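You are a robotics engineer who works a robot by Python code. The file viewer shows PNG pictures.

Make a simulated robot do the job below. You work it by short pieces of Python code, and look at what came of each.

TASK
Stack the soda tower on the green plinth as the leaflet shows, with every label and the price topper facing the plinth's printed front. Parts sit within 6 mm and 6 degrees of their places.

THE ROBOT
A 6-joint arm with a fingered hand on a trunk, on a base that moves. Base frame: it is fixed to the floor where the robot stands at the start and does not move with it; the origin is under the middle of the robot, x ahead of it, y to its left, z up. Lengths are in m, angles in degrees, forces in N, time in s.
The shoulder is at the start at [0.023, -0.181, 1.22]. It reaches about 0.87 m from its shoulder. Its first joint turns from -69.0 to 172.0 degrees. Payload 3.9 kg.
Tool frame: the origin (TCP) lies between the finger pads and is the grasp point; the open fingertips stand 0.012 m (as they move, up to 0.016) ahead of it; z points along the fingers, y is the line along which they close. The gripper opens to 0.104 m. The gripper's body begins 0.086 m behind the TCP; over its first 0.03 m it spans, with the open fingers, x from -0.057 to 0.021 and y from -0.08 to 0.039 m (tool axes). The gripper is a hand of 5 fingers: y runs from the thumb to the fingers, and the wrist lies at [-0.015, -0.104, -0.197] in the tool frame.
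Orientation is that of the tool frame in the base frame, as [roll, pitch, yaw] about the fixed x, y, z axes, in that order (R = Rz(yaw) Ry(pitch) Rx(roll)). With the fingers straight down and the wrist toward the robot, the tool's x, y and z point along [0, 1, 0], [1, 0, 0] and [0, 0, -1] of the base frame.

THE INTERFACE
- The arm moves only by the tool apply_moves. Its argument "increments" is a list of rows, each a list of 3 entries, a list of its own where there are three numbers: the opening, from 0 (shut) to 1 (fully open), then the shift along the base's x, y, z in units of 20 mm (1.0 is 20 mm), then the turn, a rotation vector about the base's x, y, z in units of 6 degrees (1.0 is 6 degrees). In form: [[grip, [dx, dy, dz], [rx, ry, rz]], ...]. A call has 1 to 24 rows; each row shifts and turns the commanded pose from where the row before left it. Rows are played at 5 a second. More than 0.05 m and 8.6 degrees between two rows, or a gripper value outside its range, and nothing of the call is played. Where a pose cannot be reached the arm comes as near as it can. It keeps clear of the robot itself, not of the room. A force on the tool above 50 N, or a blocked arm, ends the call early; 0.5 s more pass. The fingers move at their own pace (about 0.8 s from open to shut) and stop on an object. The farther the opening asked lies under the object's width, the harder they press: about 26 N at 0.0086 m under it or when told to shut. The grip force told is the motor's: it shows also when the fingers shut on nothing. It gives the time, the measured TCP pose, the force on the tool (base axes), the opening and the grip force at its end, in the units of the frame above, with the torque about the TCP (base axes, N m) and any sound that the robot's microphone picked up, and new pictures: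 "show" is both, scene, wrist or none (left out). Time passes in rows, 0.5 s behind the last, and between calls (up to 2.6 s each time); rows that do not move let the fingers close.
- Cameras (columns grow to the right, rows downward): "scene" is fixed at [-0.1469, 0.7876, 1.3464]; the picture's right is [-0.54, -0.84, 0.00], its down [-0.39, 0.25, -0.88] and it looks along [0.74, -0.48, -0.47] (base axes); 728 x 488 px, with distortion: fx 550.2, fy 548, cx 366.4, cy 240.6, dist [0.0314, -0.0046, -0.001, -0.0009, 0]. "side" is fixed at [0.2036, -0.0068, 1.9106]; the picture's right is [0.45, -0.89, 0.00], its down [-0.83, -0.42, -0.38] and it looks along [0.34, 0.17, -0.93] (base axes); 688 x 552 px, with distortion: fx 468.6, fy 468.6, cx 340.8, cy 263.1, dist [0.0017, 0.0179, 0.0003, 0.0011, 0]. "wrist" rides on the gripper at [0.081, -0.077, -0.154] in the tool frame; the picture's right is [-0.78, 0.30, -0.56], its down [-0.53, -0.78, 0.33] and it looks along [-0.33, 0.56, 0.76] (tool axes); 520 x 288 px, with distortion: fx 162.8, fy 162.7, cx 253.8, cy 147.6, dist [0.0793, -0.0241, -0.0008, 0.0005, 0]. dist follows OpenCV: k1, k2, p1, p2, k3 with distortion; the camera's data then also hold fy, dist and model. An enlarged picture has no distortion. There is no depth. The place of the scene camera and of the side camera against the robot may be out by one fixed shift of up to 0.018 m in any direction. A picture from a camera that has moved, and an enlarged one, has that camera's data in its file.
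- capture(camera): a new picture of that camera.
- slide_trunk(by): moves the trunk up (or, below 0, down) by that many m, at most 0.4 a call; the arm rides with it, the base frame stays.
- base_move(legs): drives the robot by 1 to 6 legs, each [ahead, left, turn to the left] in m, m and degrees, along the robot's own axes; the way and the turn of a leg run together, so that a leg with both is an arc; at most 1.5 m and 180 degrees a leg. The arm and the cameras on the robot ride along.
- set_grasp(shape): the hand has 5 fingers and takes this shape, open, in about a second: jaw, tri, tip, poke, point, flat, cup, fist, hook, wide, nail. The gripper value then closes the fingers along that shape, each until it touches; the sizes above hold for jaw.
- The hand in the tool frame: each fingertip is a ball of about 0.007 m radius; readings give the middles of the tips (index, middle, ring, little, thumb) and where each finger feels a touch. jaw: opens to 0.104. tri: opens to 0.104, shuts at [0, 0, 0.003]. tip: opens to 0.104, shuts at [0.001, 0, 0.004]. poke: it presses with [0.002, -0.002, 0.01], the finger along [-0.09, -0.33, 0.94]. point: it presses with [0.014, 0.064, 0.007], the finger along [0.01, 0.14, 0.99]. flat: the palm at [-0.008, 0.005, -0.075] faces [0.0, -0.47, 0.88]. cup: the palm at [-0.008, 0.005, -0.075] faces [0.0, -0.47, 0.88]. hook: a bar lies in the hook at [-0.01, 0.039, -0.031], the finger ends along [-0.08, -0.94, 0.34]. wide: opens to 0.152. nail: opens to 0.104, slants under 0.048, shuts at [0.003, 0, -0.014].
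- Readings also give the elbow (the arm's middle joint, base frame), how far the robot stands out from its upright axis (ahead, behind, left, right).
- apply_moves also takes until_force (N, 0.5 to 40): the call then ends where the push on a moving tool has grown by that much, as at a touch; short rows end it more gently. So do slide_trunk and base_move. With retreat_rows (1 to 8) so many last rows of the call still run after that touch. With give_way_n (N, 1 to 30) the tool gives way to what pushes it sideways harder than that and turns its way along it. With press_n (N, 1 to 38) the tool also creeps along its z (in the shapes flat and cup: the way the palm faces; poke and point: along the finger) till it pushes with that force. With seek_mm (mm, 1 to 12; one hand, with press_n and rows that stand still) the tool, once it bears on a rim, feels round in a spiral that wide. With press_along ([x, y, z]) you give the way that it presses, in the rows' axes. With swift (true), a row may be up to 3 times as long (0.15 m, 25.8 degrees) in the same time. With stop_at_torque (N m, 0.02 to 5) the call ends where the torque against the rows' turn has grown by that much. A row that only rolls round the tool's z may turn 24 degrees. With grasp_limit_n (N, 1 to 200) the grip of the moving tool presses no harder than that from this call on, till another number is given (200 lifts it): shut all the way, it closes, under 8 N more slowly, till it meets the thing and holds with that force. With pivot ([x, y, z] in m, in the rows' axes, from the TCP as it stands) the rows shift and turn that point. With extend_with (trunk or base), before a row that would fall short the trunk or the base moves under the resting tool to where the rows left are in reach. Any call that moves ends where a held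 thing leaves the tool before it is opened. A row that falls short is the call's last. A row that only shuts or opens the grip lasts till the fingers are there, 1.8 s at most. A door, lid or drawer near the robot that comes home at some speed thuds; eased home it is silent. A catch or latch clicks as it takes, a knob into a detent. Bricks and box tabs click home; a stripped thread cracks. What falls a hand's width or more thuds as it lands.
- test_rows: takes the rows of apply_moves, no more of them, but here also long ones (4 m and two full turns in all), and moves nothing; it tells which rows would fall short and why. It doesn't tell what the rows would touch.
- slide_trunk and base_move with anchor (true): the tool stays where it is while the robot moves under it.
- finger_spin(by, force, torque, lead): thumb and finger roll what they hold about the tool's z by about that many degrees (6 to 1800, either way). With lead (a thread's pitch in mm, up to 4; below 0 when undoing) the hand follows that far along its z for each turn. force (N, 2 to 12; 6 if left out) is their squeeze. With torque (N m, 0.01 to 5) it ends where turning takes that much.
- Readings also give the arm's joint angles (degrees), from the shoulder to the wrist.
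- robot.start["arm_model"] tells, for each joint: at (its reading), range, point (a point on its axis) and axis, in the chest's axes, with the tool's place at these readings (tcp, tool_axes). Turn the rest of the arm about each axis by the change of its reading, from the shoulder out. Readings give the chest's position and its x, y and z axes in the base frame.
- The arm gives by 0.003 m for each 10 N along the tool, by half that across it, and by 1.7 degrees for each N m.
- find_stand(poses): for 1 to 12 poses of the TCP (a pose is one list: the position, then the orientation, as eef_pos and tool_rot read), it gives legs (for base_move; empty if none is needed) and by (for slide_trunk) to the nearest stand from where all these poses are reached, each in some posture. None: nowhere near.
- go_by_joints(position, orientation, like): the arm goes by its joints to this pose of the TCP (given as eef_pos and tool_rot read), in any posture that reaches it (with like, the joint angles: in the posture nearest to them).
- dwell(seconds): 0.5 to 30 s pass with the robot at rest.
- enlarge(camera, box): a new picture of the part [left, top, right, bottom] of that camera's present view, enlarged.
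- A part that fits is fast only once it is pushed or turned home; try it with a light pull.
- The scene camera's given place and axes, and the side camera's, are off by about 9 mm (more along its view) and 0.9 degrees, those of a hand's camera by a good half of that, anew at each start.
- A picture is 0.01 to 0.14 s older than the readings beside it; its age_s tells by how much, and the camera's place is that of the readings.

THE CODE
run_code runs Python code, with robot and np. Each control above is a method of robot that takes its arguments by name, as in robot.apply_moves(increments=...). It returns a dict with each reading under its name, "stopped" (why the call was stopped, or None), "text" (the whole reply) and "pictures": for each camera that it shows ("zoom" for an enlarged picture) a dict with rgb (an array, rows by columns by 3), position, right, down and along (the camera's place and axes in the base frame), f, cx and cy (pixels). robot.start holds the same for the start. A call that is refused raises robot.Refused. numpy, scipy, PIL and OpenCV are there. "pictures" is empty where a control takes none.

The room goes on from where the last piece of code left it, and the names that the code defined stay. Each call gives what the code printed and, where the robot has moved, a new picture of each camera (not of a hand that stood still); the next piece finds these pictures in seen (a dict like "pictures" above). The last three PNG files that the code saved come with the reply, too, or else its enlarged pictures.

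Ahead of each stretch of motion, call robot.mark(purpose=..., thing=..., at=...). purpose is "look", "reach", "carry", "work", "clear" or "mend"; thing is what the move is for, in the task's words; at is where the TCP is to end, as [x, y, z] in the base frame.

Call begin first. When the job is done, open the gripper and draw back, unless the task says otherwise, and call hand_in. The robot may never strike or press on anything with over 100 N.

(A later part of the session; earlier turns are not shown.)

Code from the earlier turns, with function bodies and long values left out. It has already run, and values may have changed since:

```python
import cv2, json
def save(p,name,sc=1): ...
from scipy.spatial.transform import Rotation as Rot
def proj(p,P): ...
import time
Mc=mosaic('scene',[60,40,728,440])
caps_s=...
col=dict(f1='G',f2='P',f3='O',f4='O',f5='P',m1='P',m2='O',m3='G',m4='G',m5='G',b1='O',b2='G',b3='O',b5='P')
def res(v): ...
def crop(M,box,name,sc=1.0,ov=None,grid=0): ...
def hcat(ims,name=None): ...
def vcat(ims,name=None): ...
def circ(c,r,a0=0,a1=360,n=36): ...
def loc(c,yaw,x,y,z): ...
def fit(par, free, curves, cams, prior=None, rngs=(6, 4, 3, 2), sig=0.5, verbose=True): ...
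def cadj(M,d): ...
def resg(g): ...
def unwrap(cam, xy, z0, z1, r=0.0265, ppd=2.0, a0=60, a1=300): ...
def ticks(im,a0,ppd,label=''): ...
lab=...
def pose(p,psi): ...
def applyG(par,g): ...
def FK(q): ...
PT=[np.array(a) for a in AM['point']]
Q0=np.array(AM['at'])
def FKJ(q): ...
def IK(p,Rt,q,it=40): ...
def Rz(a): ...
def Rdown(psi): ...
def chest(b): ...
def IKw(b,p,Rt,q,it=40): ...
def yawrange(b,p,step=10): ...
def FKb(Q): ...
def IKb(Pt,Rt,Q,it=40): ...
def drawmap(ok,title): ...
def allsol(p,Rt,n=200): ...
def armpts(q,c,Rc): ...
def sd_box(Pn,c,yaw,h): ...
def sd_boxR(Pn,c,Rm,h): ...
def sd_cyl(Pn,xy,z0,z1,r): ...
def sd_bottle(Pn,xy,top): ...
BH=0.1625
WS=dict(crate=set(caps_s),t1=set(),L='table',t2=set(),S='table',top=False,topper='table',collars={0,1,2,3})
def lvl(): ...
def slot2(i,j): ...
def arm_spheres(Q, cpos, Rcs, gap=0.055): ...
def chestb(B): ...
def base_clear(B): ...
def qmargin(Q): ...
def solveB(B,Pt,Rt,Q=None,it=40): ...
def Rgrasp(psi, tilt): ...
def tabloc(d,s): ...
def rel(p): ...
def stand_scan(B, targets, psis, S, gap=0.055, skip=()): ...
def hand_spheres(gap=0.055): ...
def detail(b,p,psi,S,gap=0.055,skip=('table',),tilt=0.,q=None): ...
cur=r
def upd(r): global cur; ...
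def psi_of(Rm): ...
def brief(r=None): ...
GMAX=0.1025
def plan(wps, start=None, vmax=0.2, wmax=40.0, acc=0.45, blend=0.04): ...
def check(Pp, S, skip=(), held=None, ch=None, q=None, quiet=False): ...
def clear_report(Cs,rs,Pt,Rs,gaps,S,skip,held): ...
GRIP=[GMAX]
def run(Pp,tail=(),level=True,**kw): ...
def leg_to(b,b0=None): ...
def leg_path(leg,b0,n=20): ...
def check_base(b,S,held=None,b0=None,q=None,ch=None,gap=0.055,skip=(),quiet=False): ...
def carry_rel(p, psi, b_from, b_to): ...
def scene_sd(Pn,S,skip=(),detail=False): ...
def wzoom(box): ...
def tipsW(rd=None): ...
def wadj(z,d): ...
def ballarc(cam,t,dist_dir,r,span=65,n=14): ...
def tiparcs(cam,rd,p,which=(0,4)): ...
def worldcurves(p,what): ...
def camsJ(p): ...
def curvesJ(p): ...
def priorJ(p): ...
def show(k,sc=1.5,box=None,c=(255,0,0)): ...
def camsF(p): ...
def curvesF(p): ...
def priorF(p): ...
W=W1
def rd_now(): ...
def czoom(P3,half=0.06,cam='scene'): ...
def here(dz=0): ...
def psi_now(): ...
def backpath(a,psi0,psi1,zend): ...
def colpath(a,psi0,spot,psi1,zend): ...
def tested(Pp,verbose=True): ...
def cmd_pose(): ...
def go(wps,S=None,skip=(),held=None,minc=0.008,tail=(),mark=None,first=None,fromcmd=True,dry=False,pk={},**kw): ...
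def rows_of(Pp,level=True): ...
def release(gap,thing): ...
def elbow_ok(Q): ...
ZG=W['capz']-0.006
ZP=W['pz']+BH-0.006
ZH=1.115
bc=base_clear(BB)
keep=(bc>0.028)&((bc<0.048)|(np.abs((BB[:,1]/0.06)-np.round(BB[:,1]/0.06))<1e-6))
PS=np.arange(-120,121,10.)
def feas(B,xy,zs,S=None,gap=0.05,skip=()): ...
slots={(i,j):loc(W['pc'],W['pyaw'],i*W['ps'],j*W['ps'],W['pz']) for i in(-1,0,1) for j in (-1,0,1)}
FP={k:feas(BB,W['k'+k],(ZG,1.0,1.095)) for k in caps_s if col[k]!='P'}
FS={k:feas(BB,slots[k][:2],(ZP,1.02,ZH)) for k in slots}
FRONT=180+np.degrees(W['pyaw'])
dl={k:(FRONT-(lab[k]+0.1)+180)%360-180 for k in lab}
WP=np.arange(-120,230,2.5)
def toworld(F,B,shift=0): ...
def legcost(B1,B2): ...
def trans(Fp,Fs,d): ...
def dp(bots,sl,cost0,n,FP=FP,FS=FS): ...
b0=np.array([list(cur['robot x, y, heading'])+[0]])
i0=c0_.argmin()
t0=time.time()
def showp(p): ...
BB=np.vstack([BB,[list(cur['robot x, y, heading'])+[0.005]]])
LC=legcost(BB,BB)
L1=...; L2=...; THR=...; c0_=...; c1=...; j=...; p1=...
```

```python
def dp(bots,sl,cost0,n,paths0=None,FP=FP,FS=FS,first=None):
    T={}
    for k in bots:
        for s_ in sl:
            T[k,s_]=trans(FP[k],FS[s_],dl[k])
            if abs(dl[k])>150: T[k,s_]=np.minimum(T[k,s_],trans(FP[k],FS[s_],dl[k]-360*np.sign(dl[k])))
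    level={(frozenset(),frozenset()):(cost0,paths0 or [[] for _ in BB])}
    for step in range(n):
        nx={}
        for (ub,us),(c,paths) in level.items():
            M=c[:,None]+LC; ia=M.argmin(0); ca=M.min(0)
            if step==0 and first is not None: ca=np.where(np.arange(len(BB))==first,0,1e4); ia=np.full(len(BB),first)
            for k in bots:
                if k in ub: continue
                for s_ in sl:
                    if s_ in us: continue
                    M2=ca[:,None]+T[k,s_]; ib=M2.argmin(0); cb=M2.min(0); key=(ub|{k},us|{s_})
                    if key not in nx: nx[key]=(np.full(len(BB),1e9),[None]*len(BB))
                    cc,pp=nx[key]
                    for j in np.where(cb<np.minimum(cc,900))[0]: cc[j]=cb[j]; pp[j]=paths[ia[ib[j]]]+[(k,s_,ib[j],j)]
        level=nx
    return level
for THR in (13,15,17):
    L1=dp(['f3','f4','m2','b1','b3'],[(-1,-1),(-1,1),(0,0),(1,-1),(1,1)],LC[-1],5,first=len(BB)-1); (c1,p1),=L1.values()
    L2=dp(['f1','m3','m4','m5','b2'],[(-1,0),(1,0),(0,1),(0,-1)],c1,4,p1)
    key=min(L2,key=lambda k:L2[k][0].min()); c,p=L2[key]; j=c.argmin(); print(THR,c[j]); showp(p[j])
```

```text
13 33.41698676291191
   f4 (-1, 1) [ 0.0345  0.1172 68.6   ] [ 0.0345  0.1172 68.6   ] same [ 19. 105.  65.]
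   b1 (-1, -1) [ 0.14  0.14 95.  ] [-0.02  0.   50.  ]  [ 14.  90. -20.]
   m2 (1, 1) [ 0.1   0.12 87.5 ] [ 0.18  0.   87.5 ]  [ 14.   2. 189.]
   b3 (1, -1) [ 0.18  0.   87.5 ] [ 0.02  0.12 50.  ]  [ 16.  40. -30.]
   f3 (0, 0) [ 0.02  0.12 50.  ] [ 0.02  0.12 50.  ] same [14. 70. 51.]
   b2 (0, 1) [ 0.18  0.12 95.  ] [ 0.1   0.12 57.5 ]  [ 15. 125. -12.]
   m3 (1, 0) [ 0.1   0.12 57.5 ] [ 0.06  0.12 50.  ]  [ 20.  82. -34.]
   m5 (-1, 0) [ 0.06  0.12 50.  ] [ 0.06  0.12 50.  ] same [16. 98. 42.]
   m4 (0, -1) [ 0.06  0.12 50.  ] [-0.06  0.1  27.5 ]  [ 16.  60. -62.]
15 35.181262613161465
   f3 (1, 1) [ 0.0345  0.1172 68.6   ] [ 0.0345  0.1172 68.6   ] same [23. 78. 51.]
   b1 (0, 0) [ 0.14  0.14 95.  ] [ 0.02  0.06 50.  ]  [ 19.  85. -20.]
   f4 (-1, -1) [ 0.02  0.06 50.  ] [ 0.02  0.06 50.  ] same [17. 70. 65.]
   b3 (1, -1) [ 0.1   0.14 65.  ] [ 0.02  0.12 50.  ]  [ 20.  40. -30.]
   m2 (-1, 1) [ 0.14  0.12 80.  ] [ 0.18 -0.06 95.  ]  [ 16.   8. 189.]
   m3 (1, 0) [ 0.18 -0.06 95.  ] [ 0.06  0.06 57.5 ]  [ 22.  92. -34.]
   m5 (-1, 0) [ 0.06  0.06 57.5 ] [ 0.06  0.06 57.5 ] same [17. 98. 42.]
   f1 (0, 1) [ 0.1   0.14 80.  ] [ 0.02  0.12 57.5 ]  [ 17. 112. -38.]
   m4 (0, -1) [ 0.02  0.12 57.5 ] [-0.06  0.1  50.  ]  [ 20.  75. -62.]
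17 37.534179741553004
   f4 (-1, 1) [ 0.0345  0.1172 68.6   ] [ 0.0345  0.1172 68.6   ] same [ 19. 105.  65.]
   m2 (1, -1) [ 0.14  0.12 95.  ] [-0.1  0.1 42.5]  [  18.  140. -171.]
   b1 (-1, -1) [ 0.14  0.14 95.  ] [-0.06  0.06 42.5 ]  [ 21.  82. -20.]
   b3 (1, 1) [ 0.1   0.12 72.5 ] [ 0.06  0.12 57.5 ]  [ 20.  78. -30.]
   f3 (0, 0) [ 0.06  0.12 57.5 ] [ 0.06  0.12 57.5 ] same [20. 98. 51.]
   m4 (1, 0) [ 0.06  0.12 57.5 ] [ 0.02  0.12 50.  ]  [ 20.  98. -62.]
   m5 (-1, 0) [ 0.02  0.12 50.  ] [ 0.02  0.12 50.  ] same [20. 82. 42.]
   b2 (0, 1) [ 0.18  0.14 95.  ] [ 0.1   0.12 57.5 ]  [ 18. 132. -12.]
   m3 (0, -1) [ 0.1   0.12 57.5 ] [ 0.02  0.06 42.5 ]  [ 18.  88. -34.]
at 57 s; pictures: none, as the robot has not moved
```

```python
release(0.056,'yellow collar'); 
r=upd(robot.slide_trunk(by=0.055)); brief()
k='f3'; xy=W['k'+k]
wp=[dict(p=[0.42,0.54,0.90],psi=94,b=0.04),dict(p=[0.48,0.55,0.965],psi=86,b=0.04,g=0.05),dict(p=np.r_[xy,0.965],psi=78,g=0.046,b=0.025),dict(p=np.r_[xy,0.932],psi=78)]
r=go(wp,skip=[('col',3),'table'],mark=('reach','orange soda bottle'))
```

```text
t 60.2 tcp [0.3844, 0.5258, 0.8165] rot [179.9, -0.1, -170.2] psi 99.8 F [0.1, -0.4, 0.1] gap 0.0571 gf 0.0 q [13.7, 0.4, 0.0, 82.7, 20.5, -64.9, -34.5] base [0.0345, 0.1172, 68.6] ch [0.0273, 0.0893, 1.3457]  
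  rows 9 IK True qmargin 24 dq/row 6 qend [31, 15, 74, 22, -69, -14] {'arm': (0.028, 'f2', 18, 37), 'tips': (0.012, 'f3', 18, 1)}
t 63.0 tcp [0.5538, 0.5565, 0.9314] rot [-179.8, -0.1, 168.0] psi 78.0 F [-0.1, 0.7, -0.5] gap 0.0469 gf 0.0 q [30.5, 14.6, 0.0, 74.9, 21.4, -69.8, -13.7] base [0.0345, 0.1172, 68.6] ch [0.0295, 0.0901, 1.3463]  
    ["joints allow a turn about the tool's z of: [110.0, -50.0]"]
   target [ 0.5533  0.5556  0.932  78.    ] err [ 0.0005  0.0009 -0.0006]
at 63 s; pictures: scene, wrist, side
```

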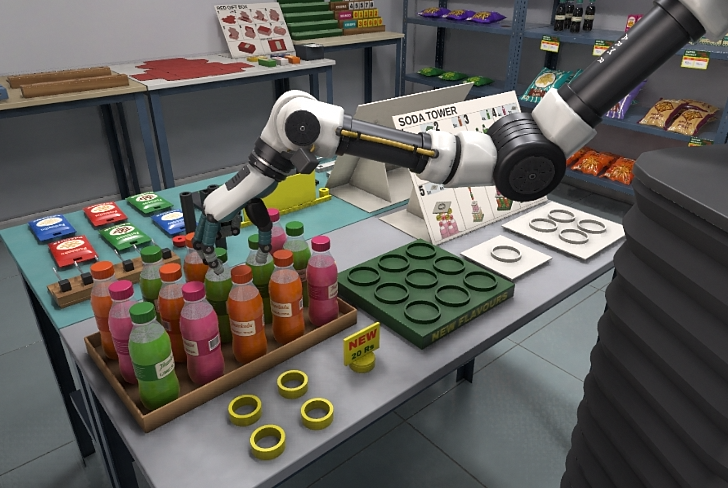

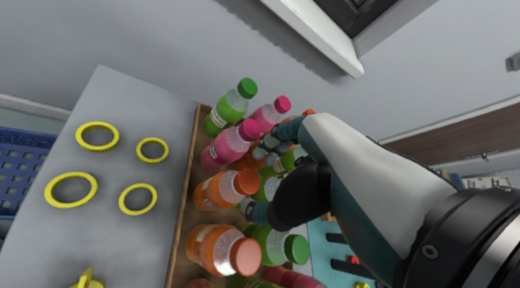

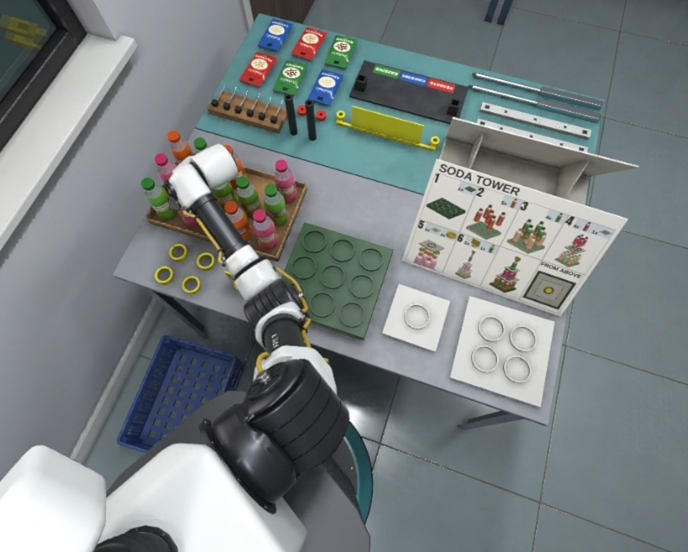

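```python
wa=wadj(wzoom([180,120,310,240]),W['dW']); hb=czoom(here(-0.02))
ov=np.vstack([circ(np.r_[W['k'+k_],W['capz']],0.015,n=24)[0] for k_ in ('f3','f2','f4','m3')])
hcat([crop(wa,[0,0,999,999],None,1.5,[(proj(wa,ov),(255,255,255))]),crop(hb,[0,0,999,999],None,1.1,[(proj(hb,np.vstack([ov]+[a_[0] for a_ in tiparcs(hb,rd_now(),W,(0,4))])),(255,255,255))])],'a.png')
from scipy.interpolate import PchipInterpolator
PD=np.array([0.020,0.028,0.036,0.044,0.052,0.062,0.074,0.088,0.102,0.110,0.120,0.130,0.140,0.150,0.157,0.162])
PR=np.array([0.0140,0.0185,0.0225,0.025,0.0262,0.0266,0.0265,0.0262,0.0255,0.0245,0.0252,0.0263,0.0266,0.0258,0.024,0.020])
def silh(cam,top,ax,PRr,dd):
    # contour of the body of revolution; ax: unit vector from the cap down the bottle
    f=PchipInterpolator(PD,PRr); r=f(dd); dr=f.derivative()(dd); cen=top+dd[:,None]*ax
    v=cam['position']-cen; va=v@ax; vp=v-va[:,None]*ax; n=np.linalg.norm(vp,axis=1); u=vp/n[:,None]; w_=np.cross(ax,u)
    cs=(r+dr*va)/n; ok=np.abs(cs)<0.97; cs=np.clip(cs,-0.97,0.97); sn=np.sqrt(1-cs*cs); out=[]
    for sg in (1,-1):
        rad=cs[:,None]*u+sg*sn[:,None]*w_; Pn=cen+r[:,None]*rad; nrm=rad-dr[:,None]*ax
        T_=np.cross(nrm,Pn-cam['position']); out.append((Pn,T_/np.linalg.norm(T_,axis=1)[:,None]))
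    return out,ok
Ac=cadj(Mc,W['dC']); ims=[]
for k_ in ('f1','f2','f3','f4','f5'):
    top=np.r_[W['k'+k_],W['capz']]; o,ok=silh(Ac,top,np.array([0,0,-1.]),PR,np.linspace(0.021,0.161,50))
    uv=proj(Ac,np.vstack([o[0][0][ok],o[1][0][ok]]+[circ(top-[0,0,d_],r_,110,230,12)[0] for d_,r_ in [(0.0742,0.0265),(0.1023,0.0256),(0.162,0.02),(0.0155,0.0155)]])); c_=proj(Ac,top-[0,0,0.08])[0]
    ims.append(crop(Ac,[c_[0]-150,c_[1]-300,c_[0]+150,c_[1]+290],None,1.8,[(uv,(255,255,255))]))
hcat(ims[:3],'b.png');hcat(ims[3:],'c.png');
```

```text
at 63 s; pictures: a.png, b.png, c.png
```

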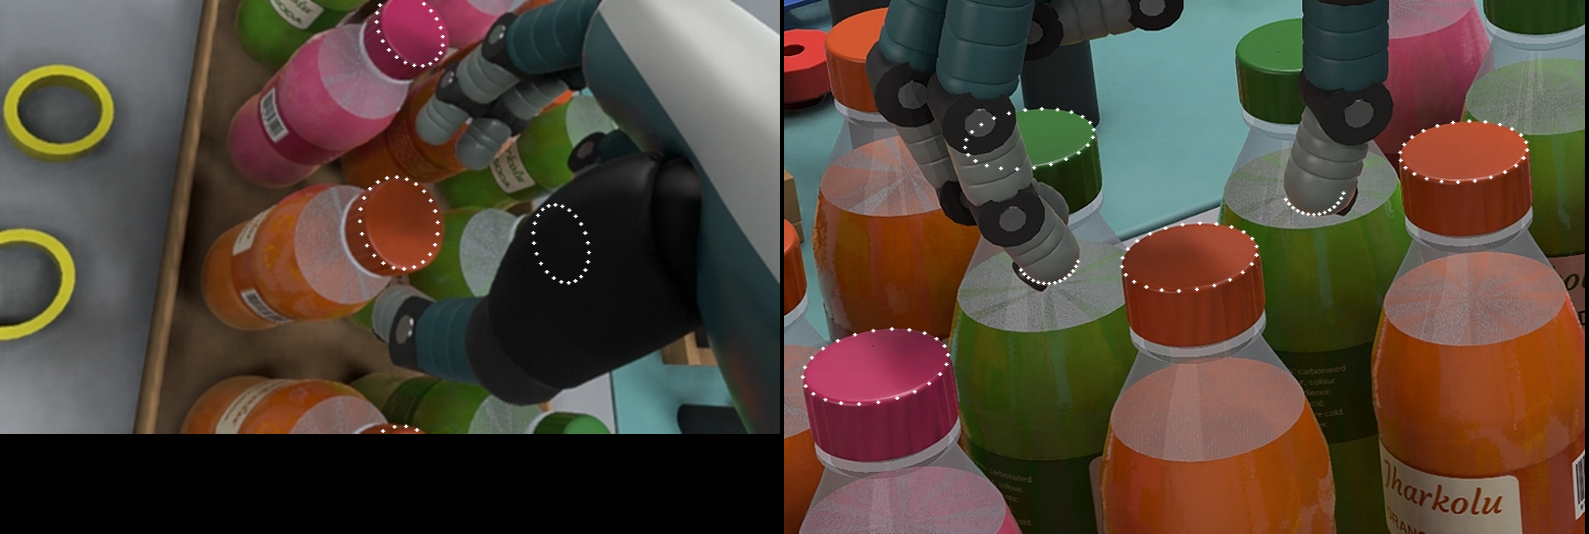

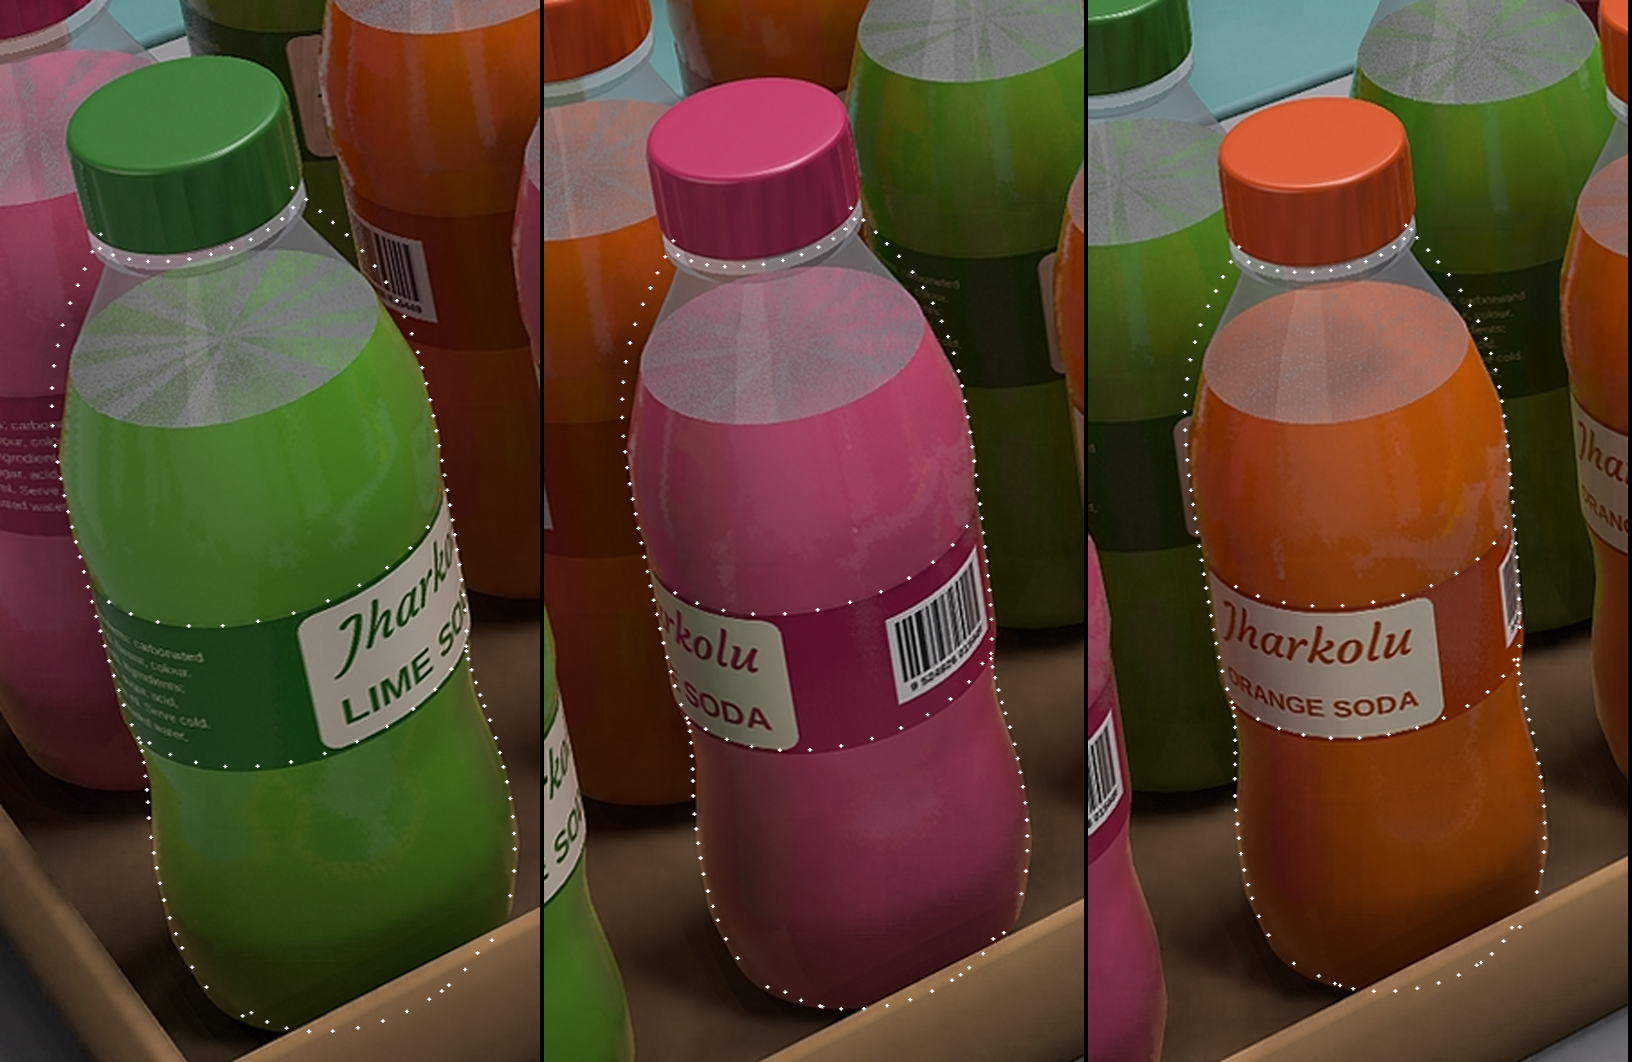

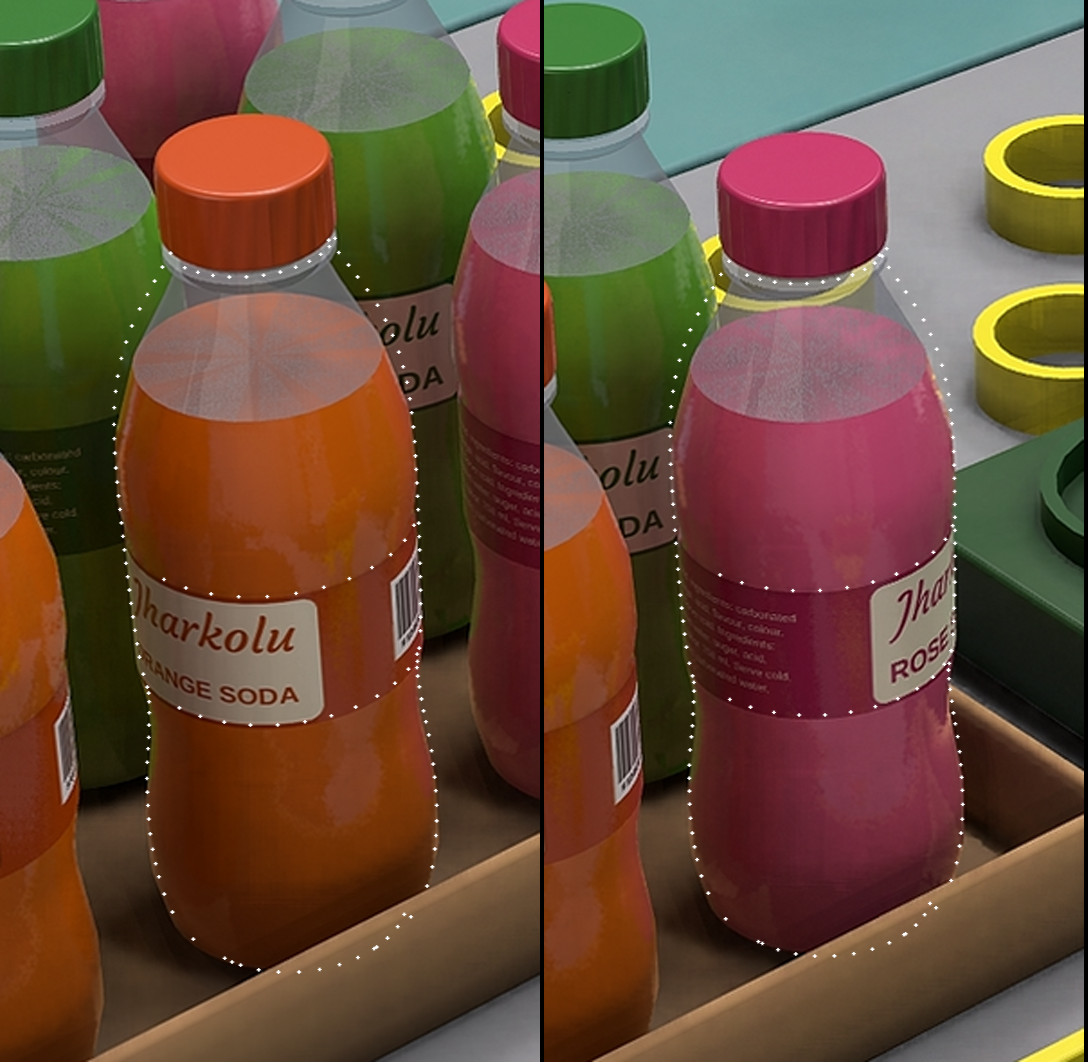

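```python
PR0=np.array([0.0128,0.0162,0.0198,0.0232,0.0256,0.0266,0.0264,0.0262,0.0252,0.0241,0.025,0.0261,0.0265,0.0258,0.024,0.020])
def ringarc(cam,top,ax,d,r,span=65,n=14):
    cen=top+d*ax; v=cam['position']-cen; u=v-(v@ax)*ax; u/=np.linalg.norm(u); w_=np.cross(ax,u); th=np.radians(np.linspace(-span,span,n))[:,None]
    return cen+r*(np.cos(th)*u+np.sin(th)*w_),-np.sin(th)*u+np.cos(th)*w_
def bottlecurves(cam,top,ax,m,dd,bottom=True):
    o,ok=silh(cam,top,ax,m['PR'],dd); C=[(o[0][0],o[0][1]),(o[1][0],o[1][1])]
    C+=[ringarc(cam,top,ax,m['dl0'],m['rl0']),ringarc(cam,top,ax,m['dl1'],m['rl1']),ringarc(cam,top,ax,m['dq'],m['rq'],80)]
    return C
BM=dict(PR=PR0.copy(),dl0=0.0742,rl0=0.0265,dl1=0.1027,rl1=0.0258,dq=0.0385,rq=0.0205)
dz_=np.array([0,0,-1.])
def cv(p):
    C=[]
    for k_ in ('f1','f2','f3','f4','f5'): C+=[('c',*x) for x in bottlecurves(Ac,np.r_[W['k'+k_],W['capz']],dz_,p,np.linspace(0.024,0.152,45))]
    C+=[('w',*x) for x in bottlecurves(wa,np.r_[W['kf3'],W['capz']],dz_,p,np.linspace(0.04,0.14,30))]
    return C
BM,G=fit(BM,list(BM),cv,lambda p:{'c':Ac,'w':wa},lambda p:np.r_[(p['PR']-PR0)/0.001,(p['rl0']-0.0265)/0.0005,(p['rl1']-0.0258)/0.0005],rngs=(6,4,3,2),sig=0.6); print(BM)
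hcat([crop(Ac,[330,1080,1100,1860],None,1.2,[(proj(Ac,G['c'][0]),(255,255,255))]),crop(wa,[100,60,330,260],None,3.5,[(proj(wa,G['w'][0]),(255,255,255))])],'a.png')
r=go([dict(p=np.r_[W['kf3'],W['capz']-0.004],psi=78,v=0.06)],skip=['f3'],fromcmd=False,tail=[0.02],mark=('reach','orange soda bottle'))
print(cur['fingertips']); hb=czoom(here(-0.02)); save(hb,'b.png',1.5)
```

```text
rng 6 n 726 rms 1.295
rng 4 n 728 rms 1.174
rng 3 n 719 rms 1.093
rng 2 n 716 rms 1.007
{'PR': array([0.0124, 0.0156, 0.0197, 0.0229, 0.0251, 0.0267, 0.0261, 0.0261, 0.0261, 0.0248, 0.0246, 0.0261, 0.0268, 0.0267, 0.023 , 0.0202]), 'dl0': np.float64(0.07464926375368679), 'rl0': np.float64(0.026425233198309663), 'dl1': np.float64(0.10368155522410044), 'rl1': np.float64(0.02490475556253148), 'dq': np.float64(0.037396771971875076), 'rq': np.float64(0.02190980920960314)}
  rows 3 IK True qmargin 37 dq/row 1 qend [30, 14, 71, 22, -66, -15] {'arm': (0.015, 'f2', 6, 37), 'tips': (0.019, 'f2', 3, 0)}
t 65.1 tcp [0.5536, 0.5544, 0.9106] rot [-179.8, -0.1, 168.0] psi 78.0 F [0.6, -0.1, -1.0] gap 0.0249 gf 22.0 q [29.5, 14.3, 0.0, 72.7, 21.5, -66.8, -14.5] base [0.0345, 0.1172, 68.6] ch [0.0296, 0.0902, 1.3463]  
    ['touch: [[0.0074, 0.0156, 0.0033], [-0.0067, 0.0137, 0.0029], -, -, [0.0004, -0.0125, 0.002]]', "joints allow a turn about the tool's z of: [110.0, -50.0]"]
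   target [ 0.5533  0.5556  0.9113 78.    ] err [ 0.0003 -0.0012 -0.0007]
[[0.0088, 0.0187, 0.0033], [-0.0092, 0.0178, 0.0033], [-0.0263, -0.0067, -0.0611], [-0.0362, -0.0067, -0.0675], [0.0001, -0.0174, 0.0022]]
at 65 s; pictures: scene, wrist, side, a.png, b.png
```

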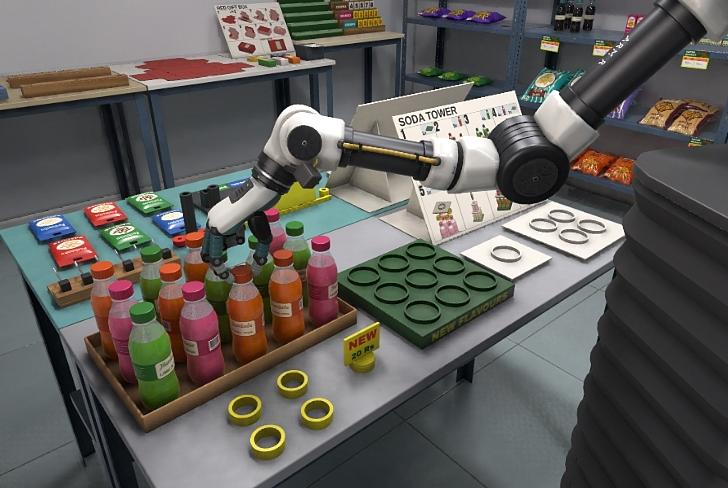

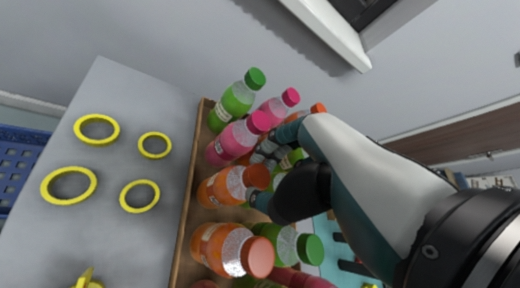

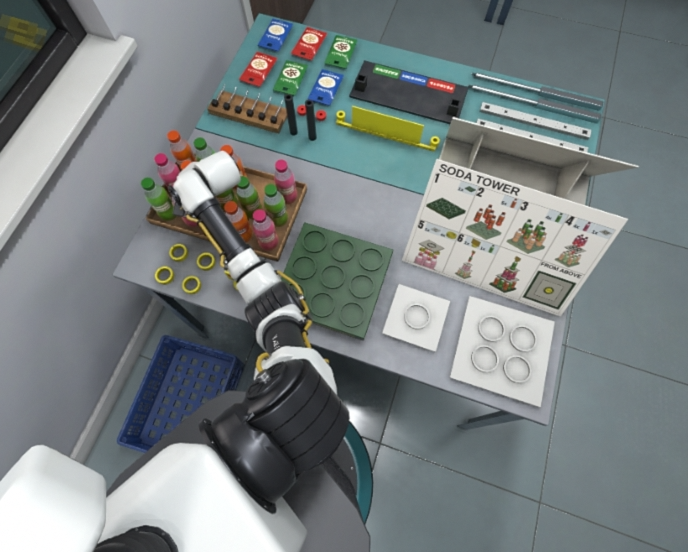

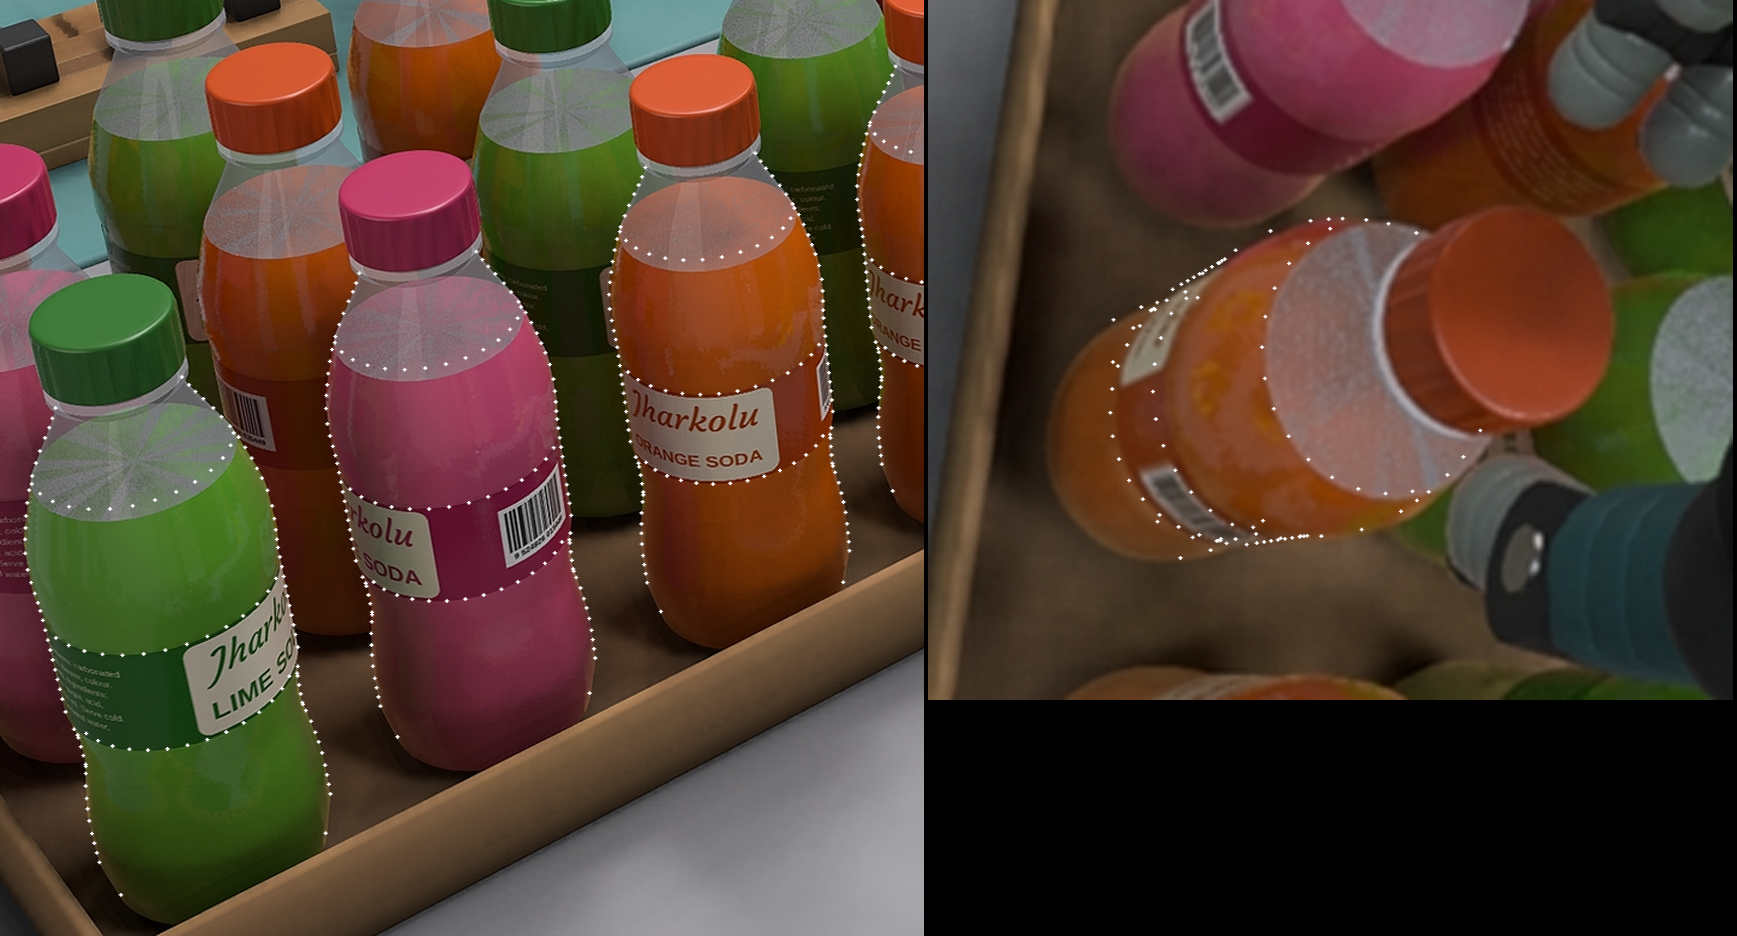

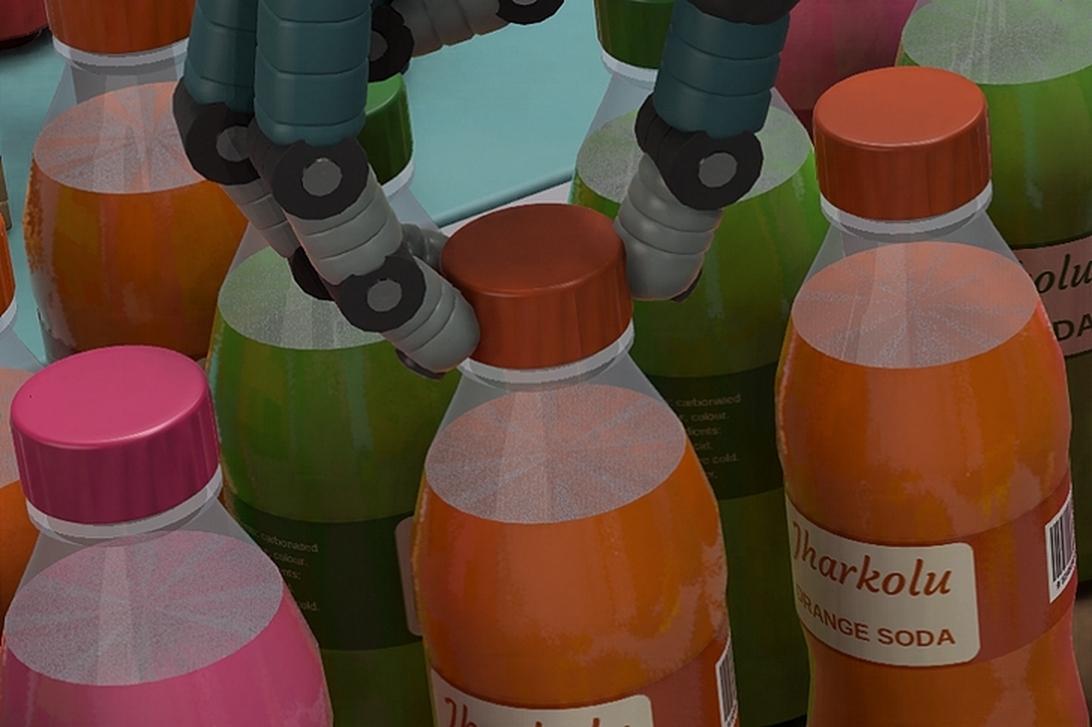

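```python
HELD=[(0,0,-d,r_) for d,r_ in [(0.03,0.02),(0.055,0.027),(0.085,0.027),(0.11,0.027),(0.131,0.027)]]
k='f3'; s_=(1,1); sl=slots[s_][:2]; ps0=psi_now(); ps1=ps0+dl[k]; h=here(); WS['crate']=WS['crate']-{k}
wp=[dict(p=[h[0],h[1],1.10],psi=ps0+8,b=0.02),dict(p=np.r_[sl,1.10],psi=ps1,b=0.04),dict(p=np.r_[sl,0.962],psi=ps1)]
r=go(wp,held=HELD,mark=('carry','orange soda bottle'),pk=dict(acc=0.35))
```

```text
rows 19 IK True qmargin 20 dq/row 15 qend [2, 65, 85, 99, -75, -70] {'arm': (0.02, 'f2', 0, 37), 'tips': (0.027, 'f2', 0, 0), 'held': (0.019, 'f4', 7, 4)}
t 69.5 tcp [0.6265, 0.2945, 0.9621] rot [-179.9, 0.2, -140.9] psi 129.1 F [0.5, 0.3, -4.0] gap 0.0231 gf 7.8 q [0.6, 66.3, 0.0, 86.6, 100.2, -73.6, -68.8] base [0.0345, 0.1172, 68.6] ch [0.0316, 0.0886, 1.3455]  
    ['touch: [[0.006, 0.0138, 0.0036], [-0.0071, 0.0125, 0.0041], -, -, [-0.0001, -0.0149, 0.0031]]', "joints allow a turn about the tool's z of: [20.0, -40.0]"]
   target [  0.6257   0.2947   0.962  128.9649] err [ 0.0008 -0.0002  0.0001]
at 69 s; pictures: scene, wrist, side
```

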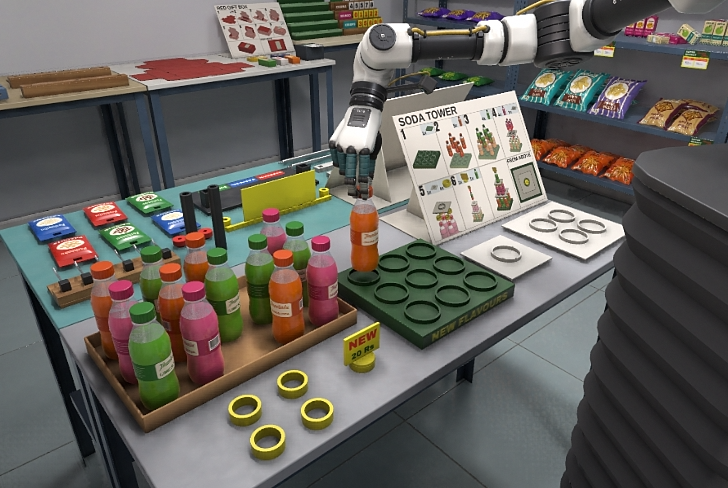

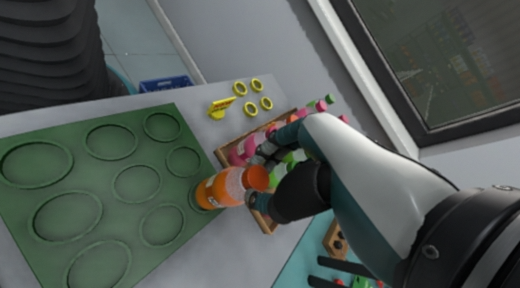

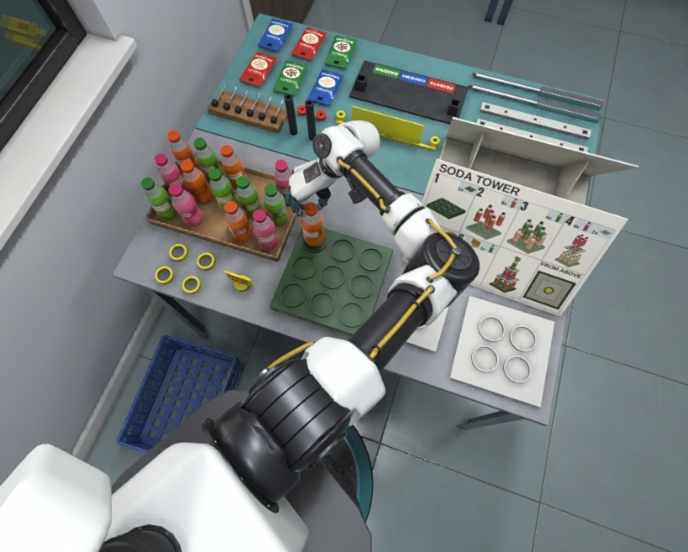

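```python
BM['PR']=np.array([0.0124,0.0156,0.0197,0.0229,0.0251,0.0266,0.0262,0.0261,0.0258,0.0246,0.0248,0.0261,0.0267,0.0262,0.0235,0.020]); BM['dq']=0.0405;BM['rq']=0.0208
def axis_of(t): a=np.array([t[0],t[1],-1.]); return a/np.linalg.norm(a)
def bcurves(cam,top,ax,m,kind):
    dd=np.linspace(0.036,0.158,42) if kind!='w' else np.r_[np.linspace(0.042,0.09,14),np.linspace(0.128,0.15,16)]
    o,ok=silh(cam,top,ax,m['PR'],dd); C=[(o[0][0],o[0][1]),(o[1][0],o[1][1])]
    C+=[ringarc(cam,top,ax,m['dl0'],m['rl0']),ringarc(cam,top,ax,m['dl1'],m['rl1'])]
    if kind=='w': C+=[ringarc(cam,top,ax,0.0005,0.015,170,30),ringarc(cam,top,ax,0.0143,0.0153,60,10),ringarc(cam,top,ax,m['dw'],m['rw'],35,12)]
    if kind=='c': C+=[ringarc(cam,top,ax,m['db'],m['rb'],30,10)]
    return C
BM.update(dw=0.151,rw=0.026,db=0.162,rb=0.02)
def unwrap3(cam,top,ax,ppd=2.5,a0=80,a1=320,r=0.0263,d0=0.066,d1=0.11):
    a=np.radians(np.arange(a0,a1,1/ppd)); dd=np.arange(d0,d1,r*np.radians(1/ppd)); ex=np.array([1.,0,0]); ex-=ax*(ex@ax); ex/=np.linalg.norm(ex); ey=np.cross(-ax,ex)
    A_,D_=np.meshgrid(a,dd); Pw=top+D_[...,None]*ax+r*(np.cos(A_)[...,None]*ex+np.sin(A_)[...,None]*ey)
    uv=proj(cam,Pw.reshape(-1,3)).reshape(*A_.shape,2).astype(np.float32); im=cv2.remap(cam['rgb'],uv[...,0],uv[...,1],cv2.INTER_CUBIC)
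    v=cam['position']-(top+0.09*ax); vp=v-ax*(v@ax); vis=(np.cos(a)*(v@ex)+np.sin(a)*(v@ey))>r+0.12*np.linalg.norm(vp); im[:,~vis]=0
    return im
def views(P3,cams='cws'):
    V={}
    if 'c' in cams: V['c']=czoom(P3,0.095)
    if 's' in cams: V['s']=czoom(P3,0.095,'side')
    if 'w' in cams: V['w']=wadj(wzoom([175,135,300,235]),W['dW'])
    return V
def fitbottle(V,top0,t0=(0,0),free=('top','t'),rngs=(12,8,5,3,2),m=None,extra=None):
    p=dict(m or BM); p.update(top=np.array(top0,float),t=np.array(t0,float))
    def cv(p):
        C=[]
        for k_,c_ in V.items(): C+=[(k_,*x) for x in bcurves(c_,p['top'],axis_of(p['t']),p,k_)]
        return C
    pr=lambda q:np.r_[(q['top']-top0)/0.004,q['t']/0.05,extra(q) if extra else []]
    p,G=fit(p,list(free),cv,lambda p:V,pr,rngs=rngs,sig=0.7,verbose=False); return p,G
def showbottle(V,p,G,name='a.png'):
    ax=axis_of(p['t']); ims=[]
    for k_,c_ in V.items():
        uv=proj(c_,G[k_][0]); lo=uv.min(0)-25; hi=uv.max(0)+25; lo[1]-=0 if k_=='w' else 50
        sc=min(620/(hi[1]-max(lo[1],0)),620/(hi[0]-lo[0])); ims.append(crop(c_,[*lo,*hi],None,sc,[(uv,(255,255,255))]))
    U=[]
    for k_,c_ in V.items():
        if k_=='w': continue
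        u=ticks(unwrap3(c_,p['top'],ax,3,100,280),100,3,k_)
        for a_ in (FRONT-50,FRONT+50): cv2.line(u,(int((a_-100)*3),14),(int((a_-100)*3),50),(0,255,255),1)
        U.append(u)
    vcat([hcat(ims)]+([hcat(U)] if U else []),name)
V=views(here(-0.075))
p,G=fitbottle(V,here(0.0047))
ax=axis_of(p['t']); print('top-tcp',p['top']-here(),'tilt deg',np.degrees(p['t']),'bottom',p['top']+0.1625*ax,'slot',slots[s_])
showbottle(V,p,G)
```

```text
top-tcp [ 0.0024 -0.0007  0.0027] tilt deg [-1.5222 -0.3193] bottom [0.6246 0.2929 0.8024] slot [0.6257 0.2947 0.7795]
at 69 s; pictures: a.png
```

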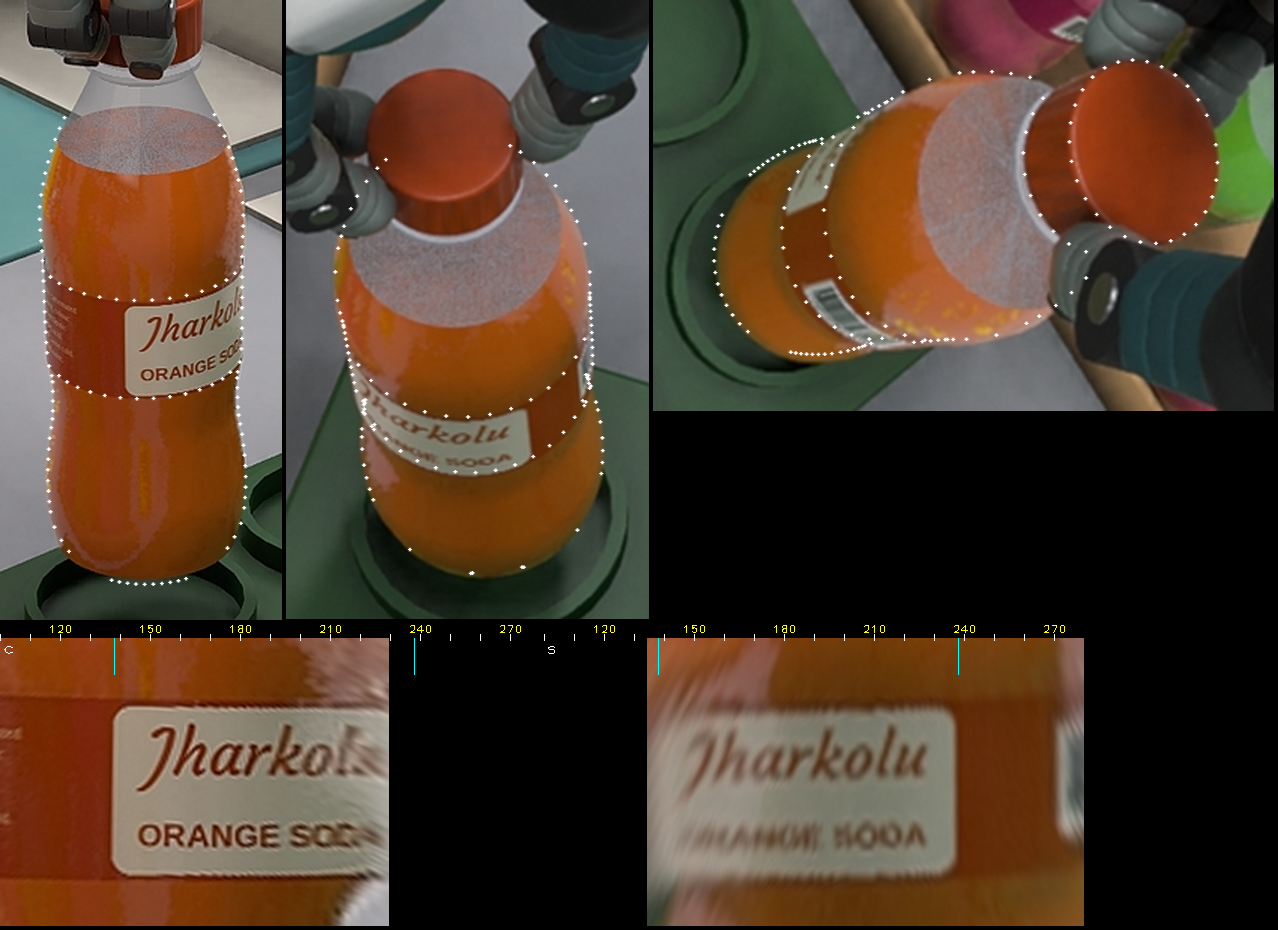

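```python
def settle_rows(ref,ax,target,dyaw=0.,over=0.001,grip=None,clear=0.010,v=0.016):
    # ref: a point of the held thing, ax: its downward axis; bring ref to target, upright
    Rcor=Rot.from_euler('z',dyaw,degrees=True)*Rot.align_vectors([[0,0,-1.]],[ax])[0]; rv=Rcor.as_rotvec()
    tcp=here(); g_=(GRIP[0] if grip is None else grip)/GMAX; drop=ref[2]-target[2]+over
    n1=max(2,int(np.ceil((drop-clear)/v))+1) ; s1=np.linspace(0,1,n1+1); s1=s1*s1*(3-2*s1)*0.5+0.5*s1
    zs=np.r_[ref[2]+(min(ref[2],target[2]+clear)-ref[2])*s1]; fr=np.minimum(1,np.linspace(0,1,n1+1)*1.25)
    rem=zs[-1]-target[2]+over; zs=np.r_[zs,zs[-1]-rem*np.array([0.5,0.82,1.0])]; fr=np.r_[fr,1,1,1]
    Pts=[np.r_[ref[:2]+(target[:2]-ref[:2])*f,z]+Rot.from_rotvec(rv*f).apply(tcp-ref) for f,z in zip(fr,zs)]
    return [[float(g_),((Pts[i+1]-Pts[i])/0.02).tolist(),(np.degrees(rv)*(fr[i+1]-fr[i])/6).tolist()] for i in range(len(Pts)-1)],Pts[-1]
rows,end=settle_rows(p['top']+0.1625*ax,ax,slots[s_],0.7,over=0.002,grip=0.018)
print(np.round([r_[1]+r_[2] for r_ in rows],2),end)
robot.mark(purpose='carry',thing='orange soda bottle',at=end.tolist())
r=upd(robot.apply_moves(increments=rows,until_force=3.0)); GRIP[0]=0.018; brief()
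V=views(here(-0.075)); p2,G=fitbottle(V,here()+p['top']-tcpb if False else np.r_[slots[s_][:2],W['pz']+0.1625],rngs=(6,4,3,2))
ax2=axis_of(p2['t']); print('top',p2['top'],'tilt',np.degrees(p2['t']),'bottom',p2['top']+0.1625*ax2,'slot',slots[s_]); showbottle(V,p2,G)
```

```text
[[-0.1   0.03 -0.32  0.03 -0.16  0.07]
 [-0.06  0.02 -0.32  0.02 -0.09  0.04]
 [ 0.    0.   -0.3   0.   -0.    0.  ]
 [ 0.    0.   -0.19  0.   -0.    0.  ]
 [ 0.    0.   -0.11  0.   -0.    0.  ]] [0.6234 0.2953 0.9372]
t 71.2 tcp [0.6244, 0.2949, 0.9388] rot [-179.4, 1.6, -140.2] psi 129.8 F [0.2, 0.7, 0.0] gap 0.0213 gf 9.1 q [-0.1, 63.4, 0.0, 86.4, 96.5, -72.4, -70.5] base [0.0345, 0.1172, 68.6] ch [0.0311, 0.0885, 1.3455]  
    ['touch: [[0.0065, 0.0137, 0.0038], [-0.0067, 0.0128, 0.0032], -, -, [0.0003, -0.015, 0.0032]]', "joints allow a turn about the tool's z of: [30.0, -40.0]"]
top [0.6253 0.2947 0.9418] tilt [ 0.0536 -0.616 ] bottom [0.6254 0.2929 0.7793] slot [0.6257 0.2947 0.7795]
at 71 s; pictures: scene, wrist, side, a.png
```

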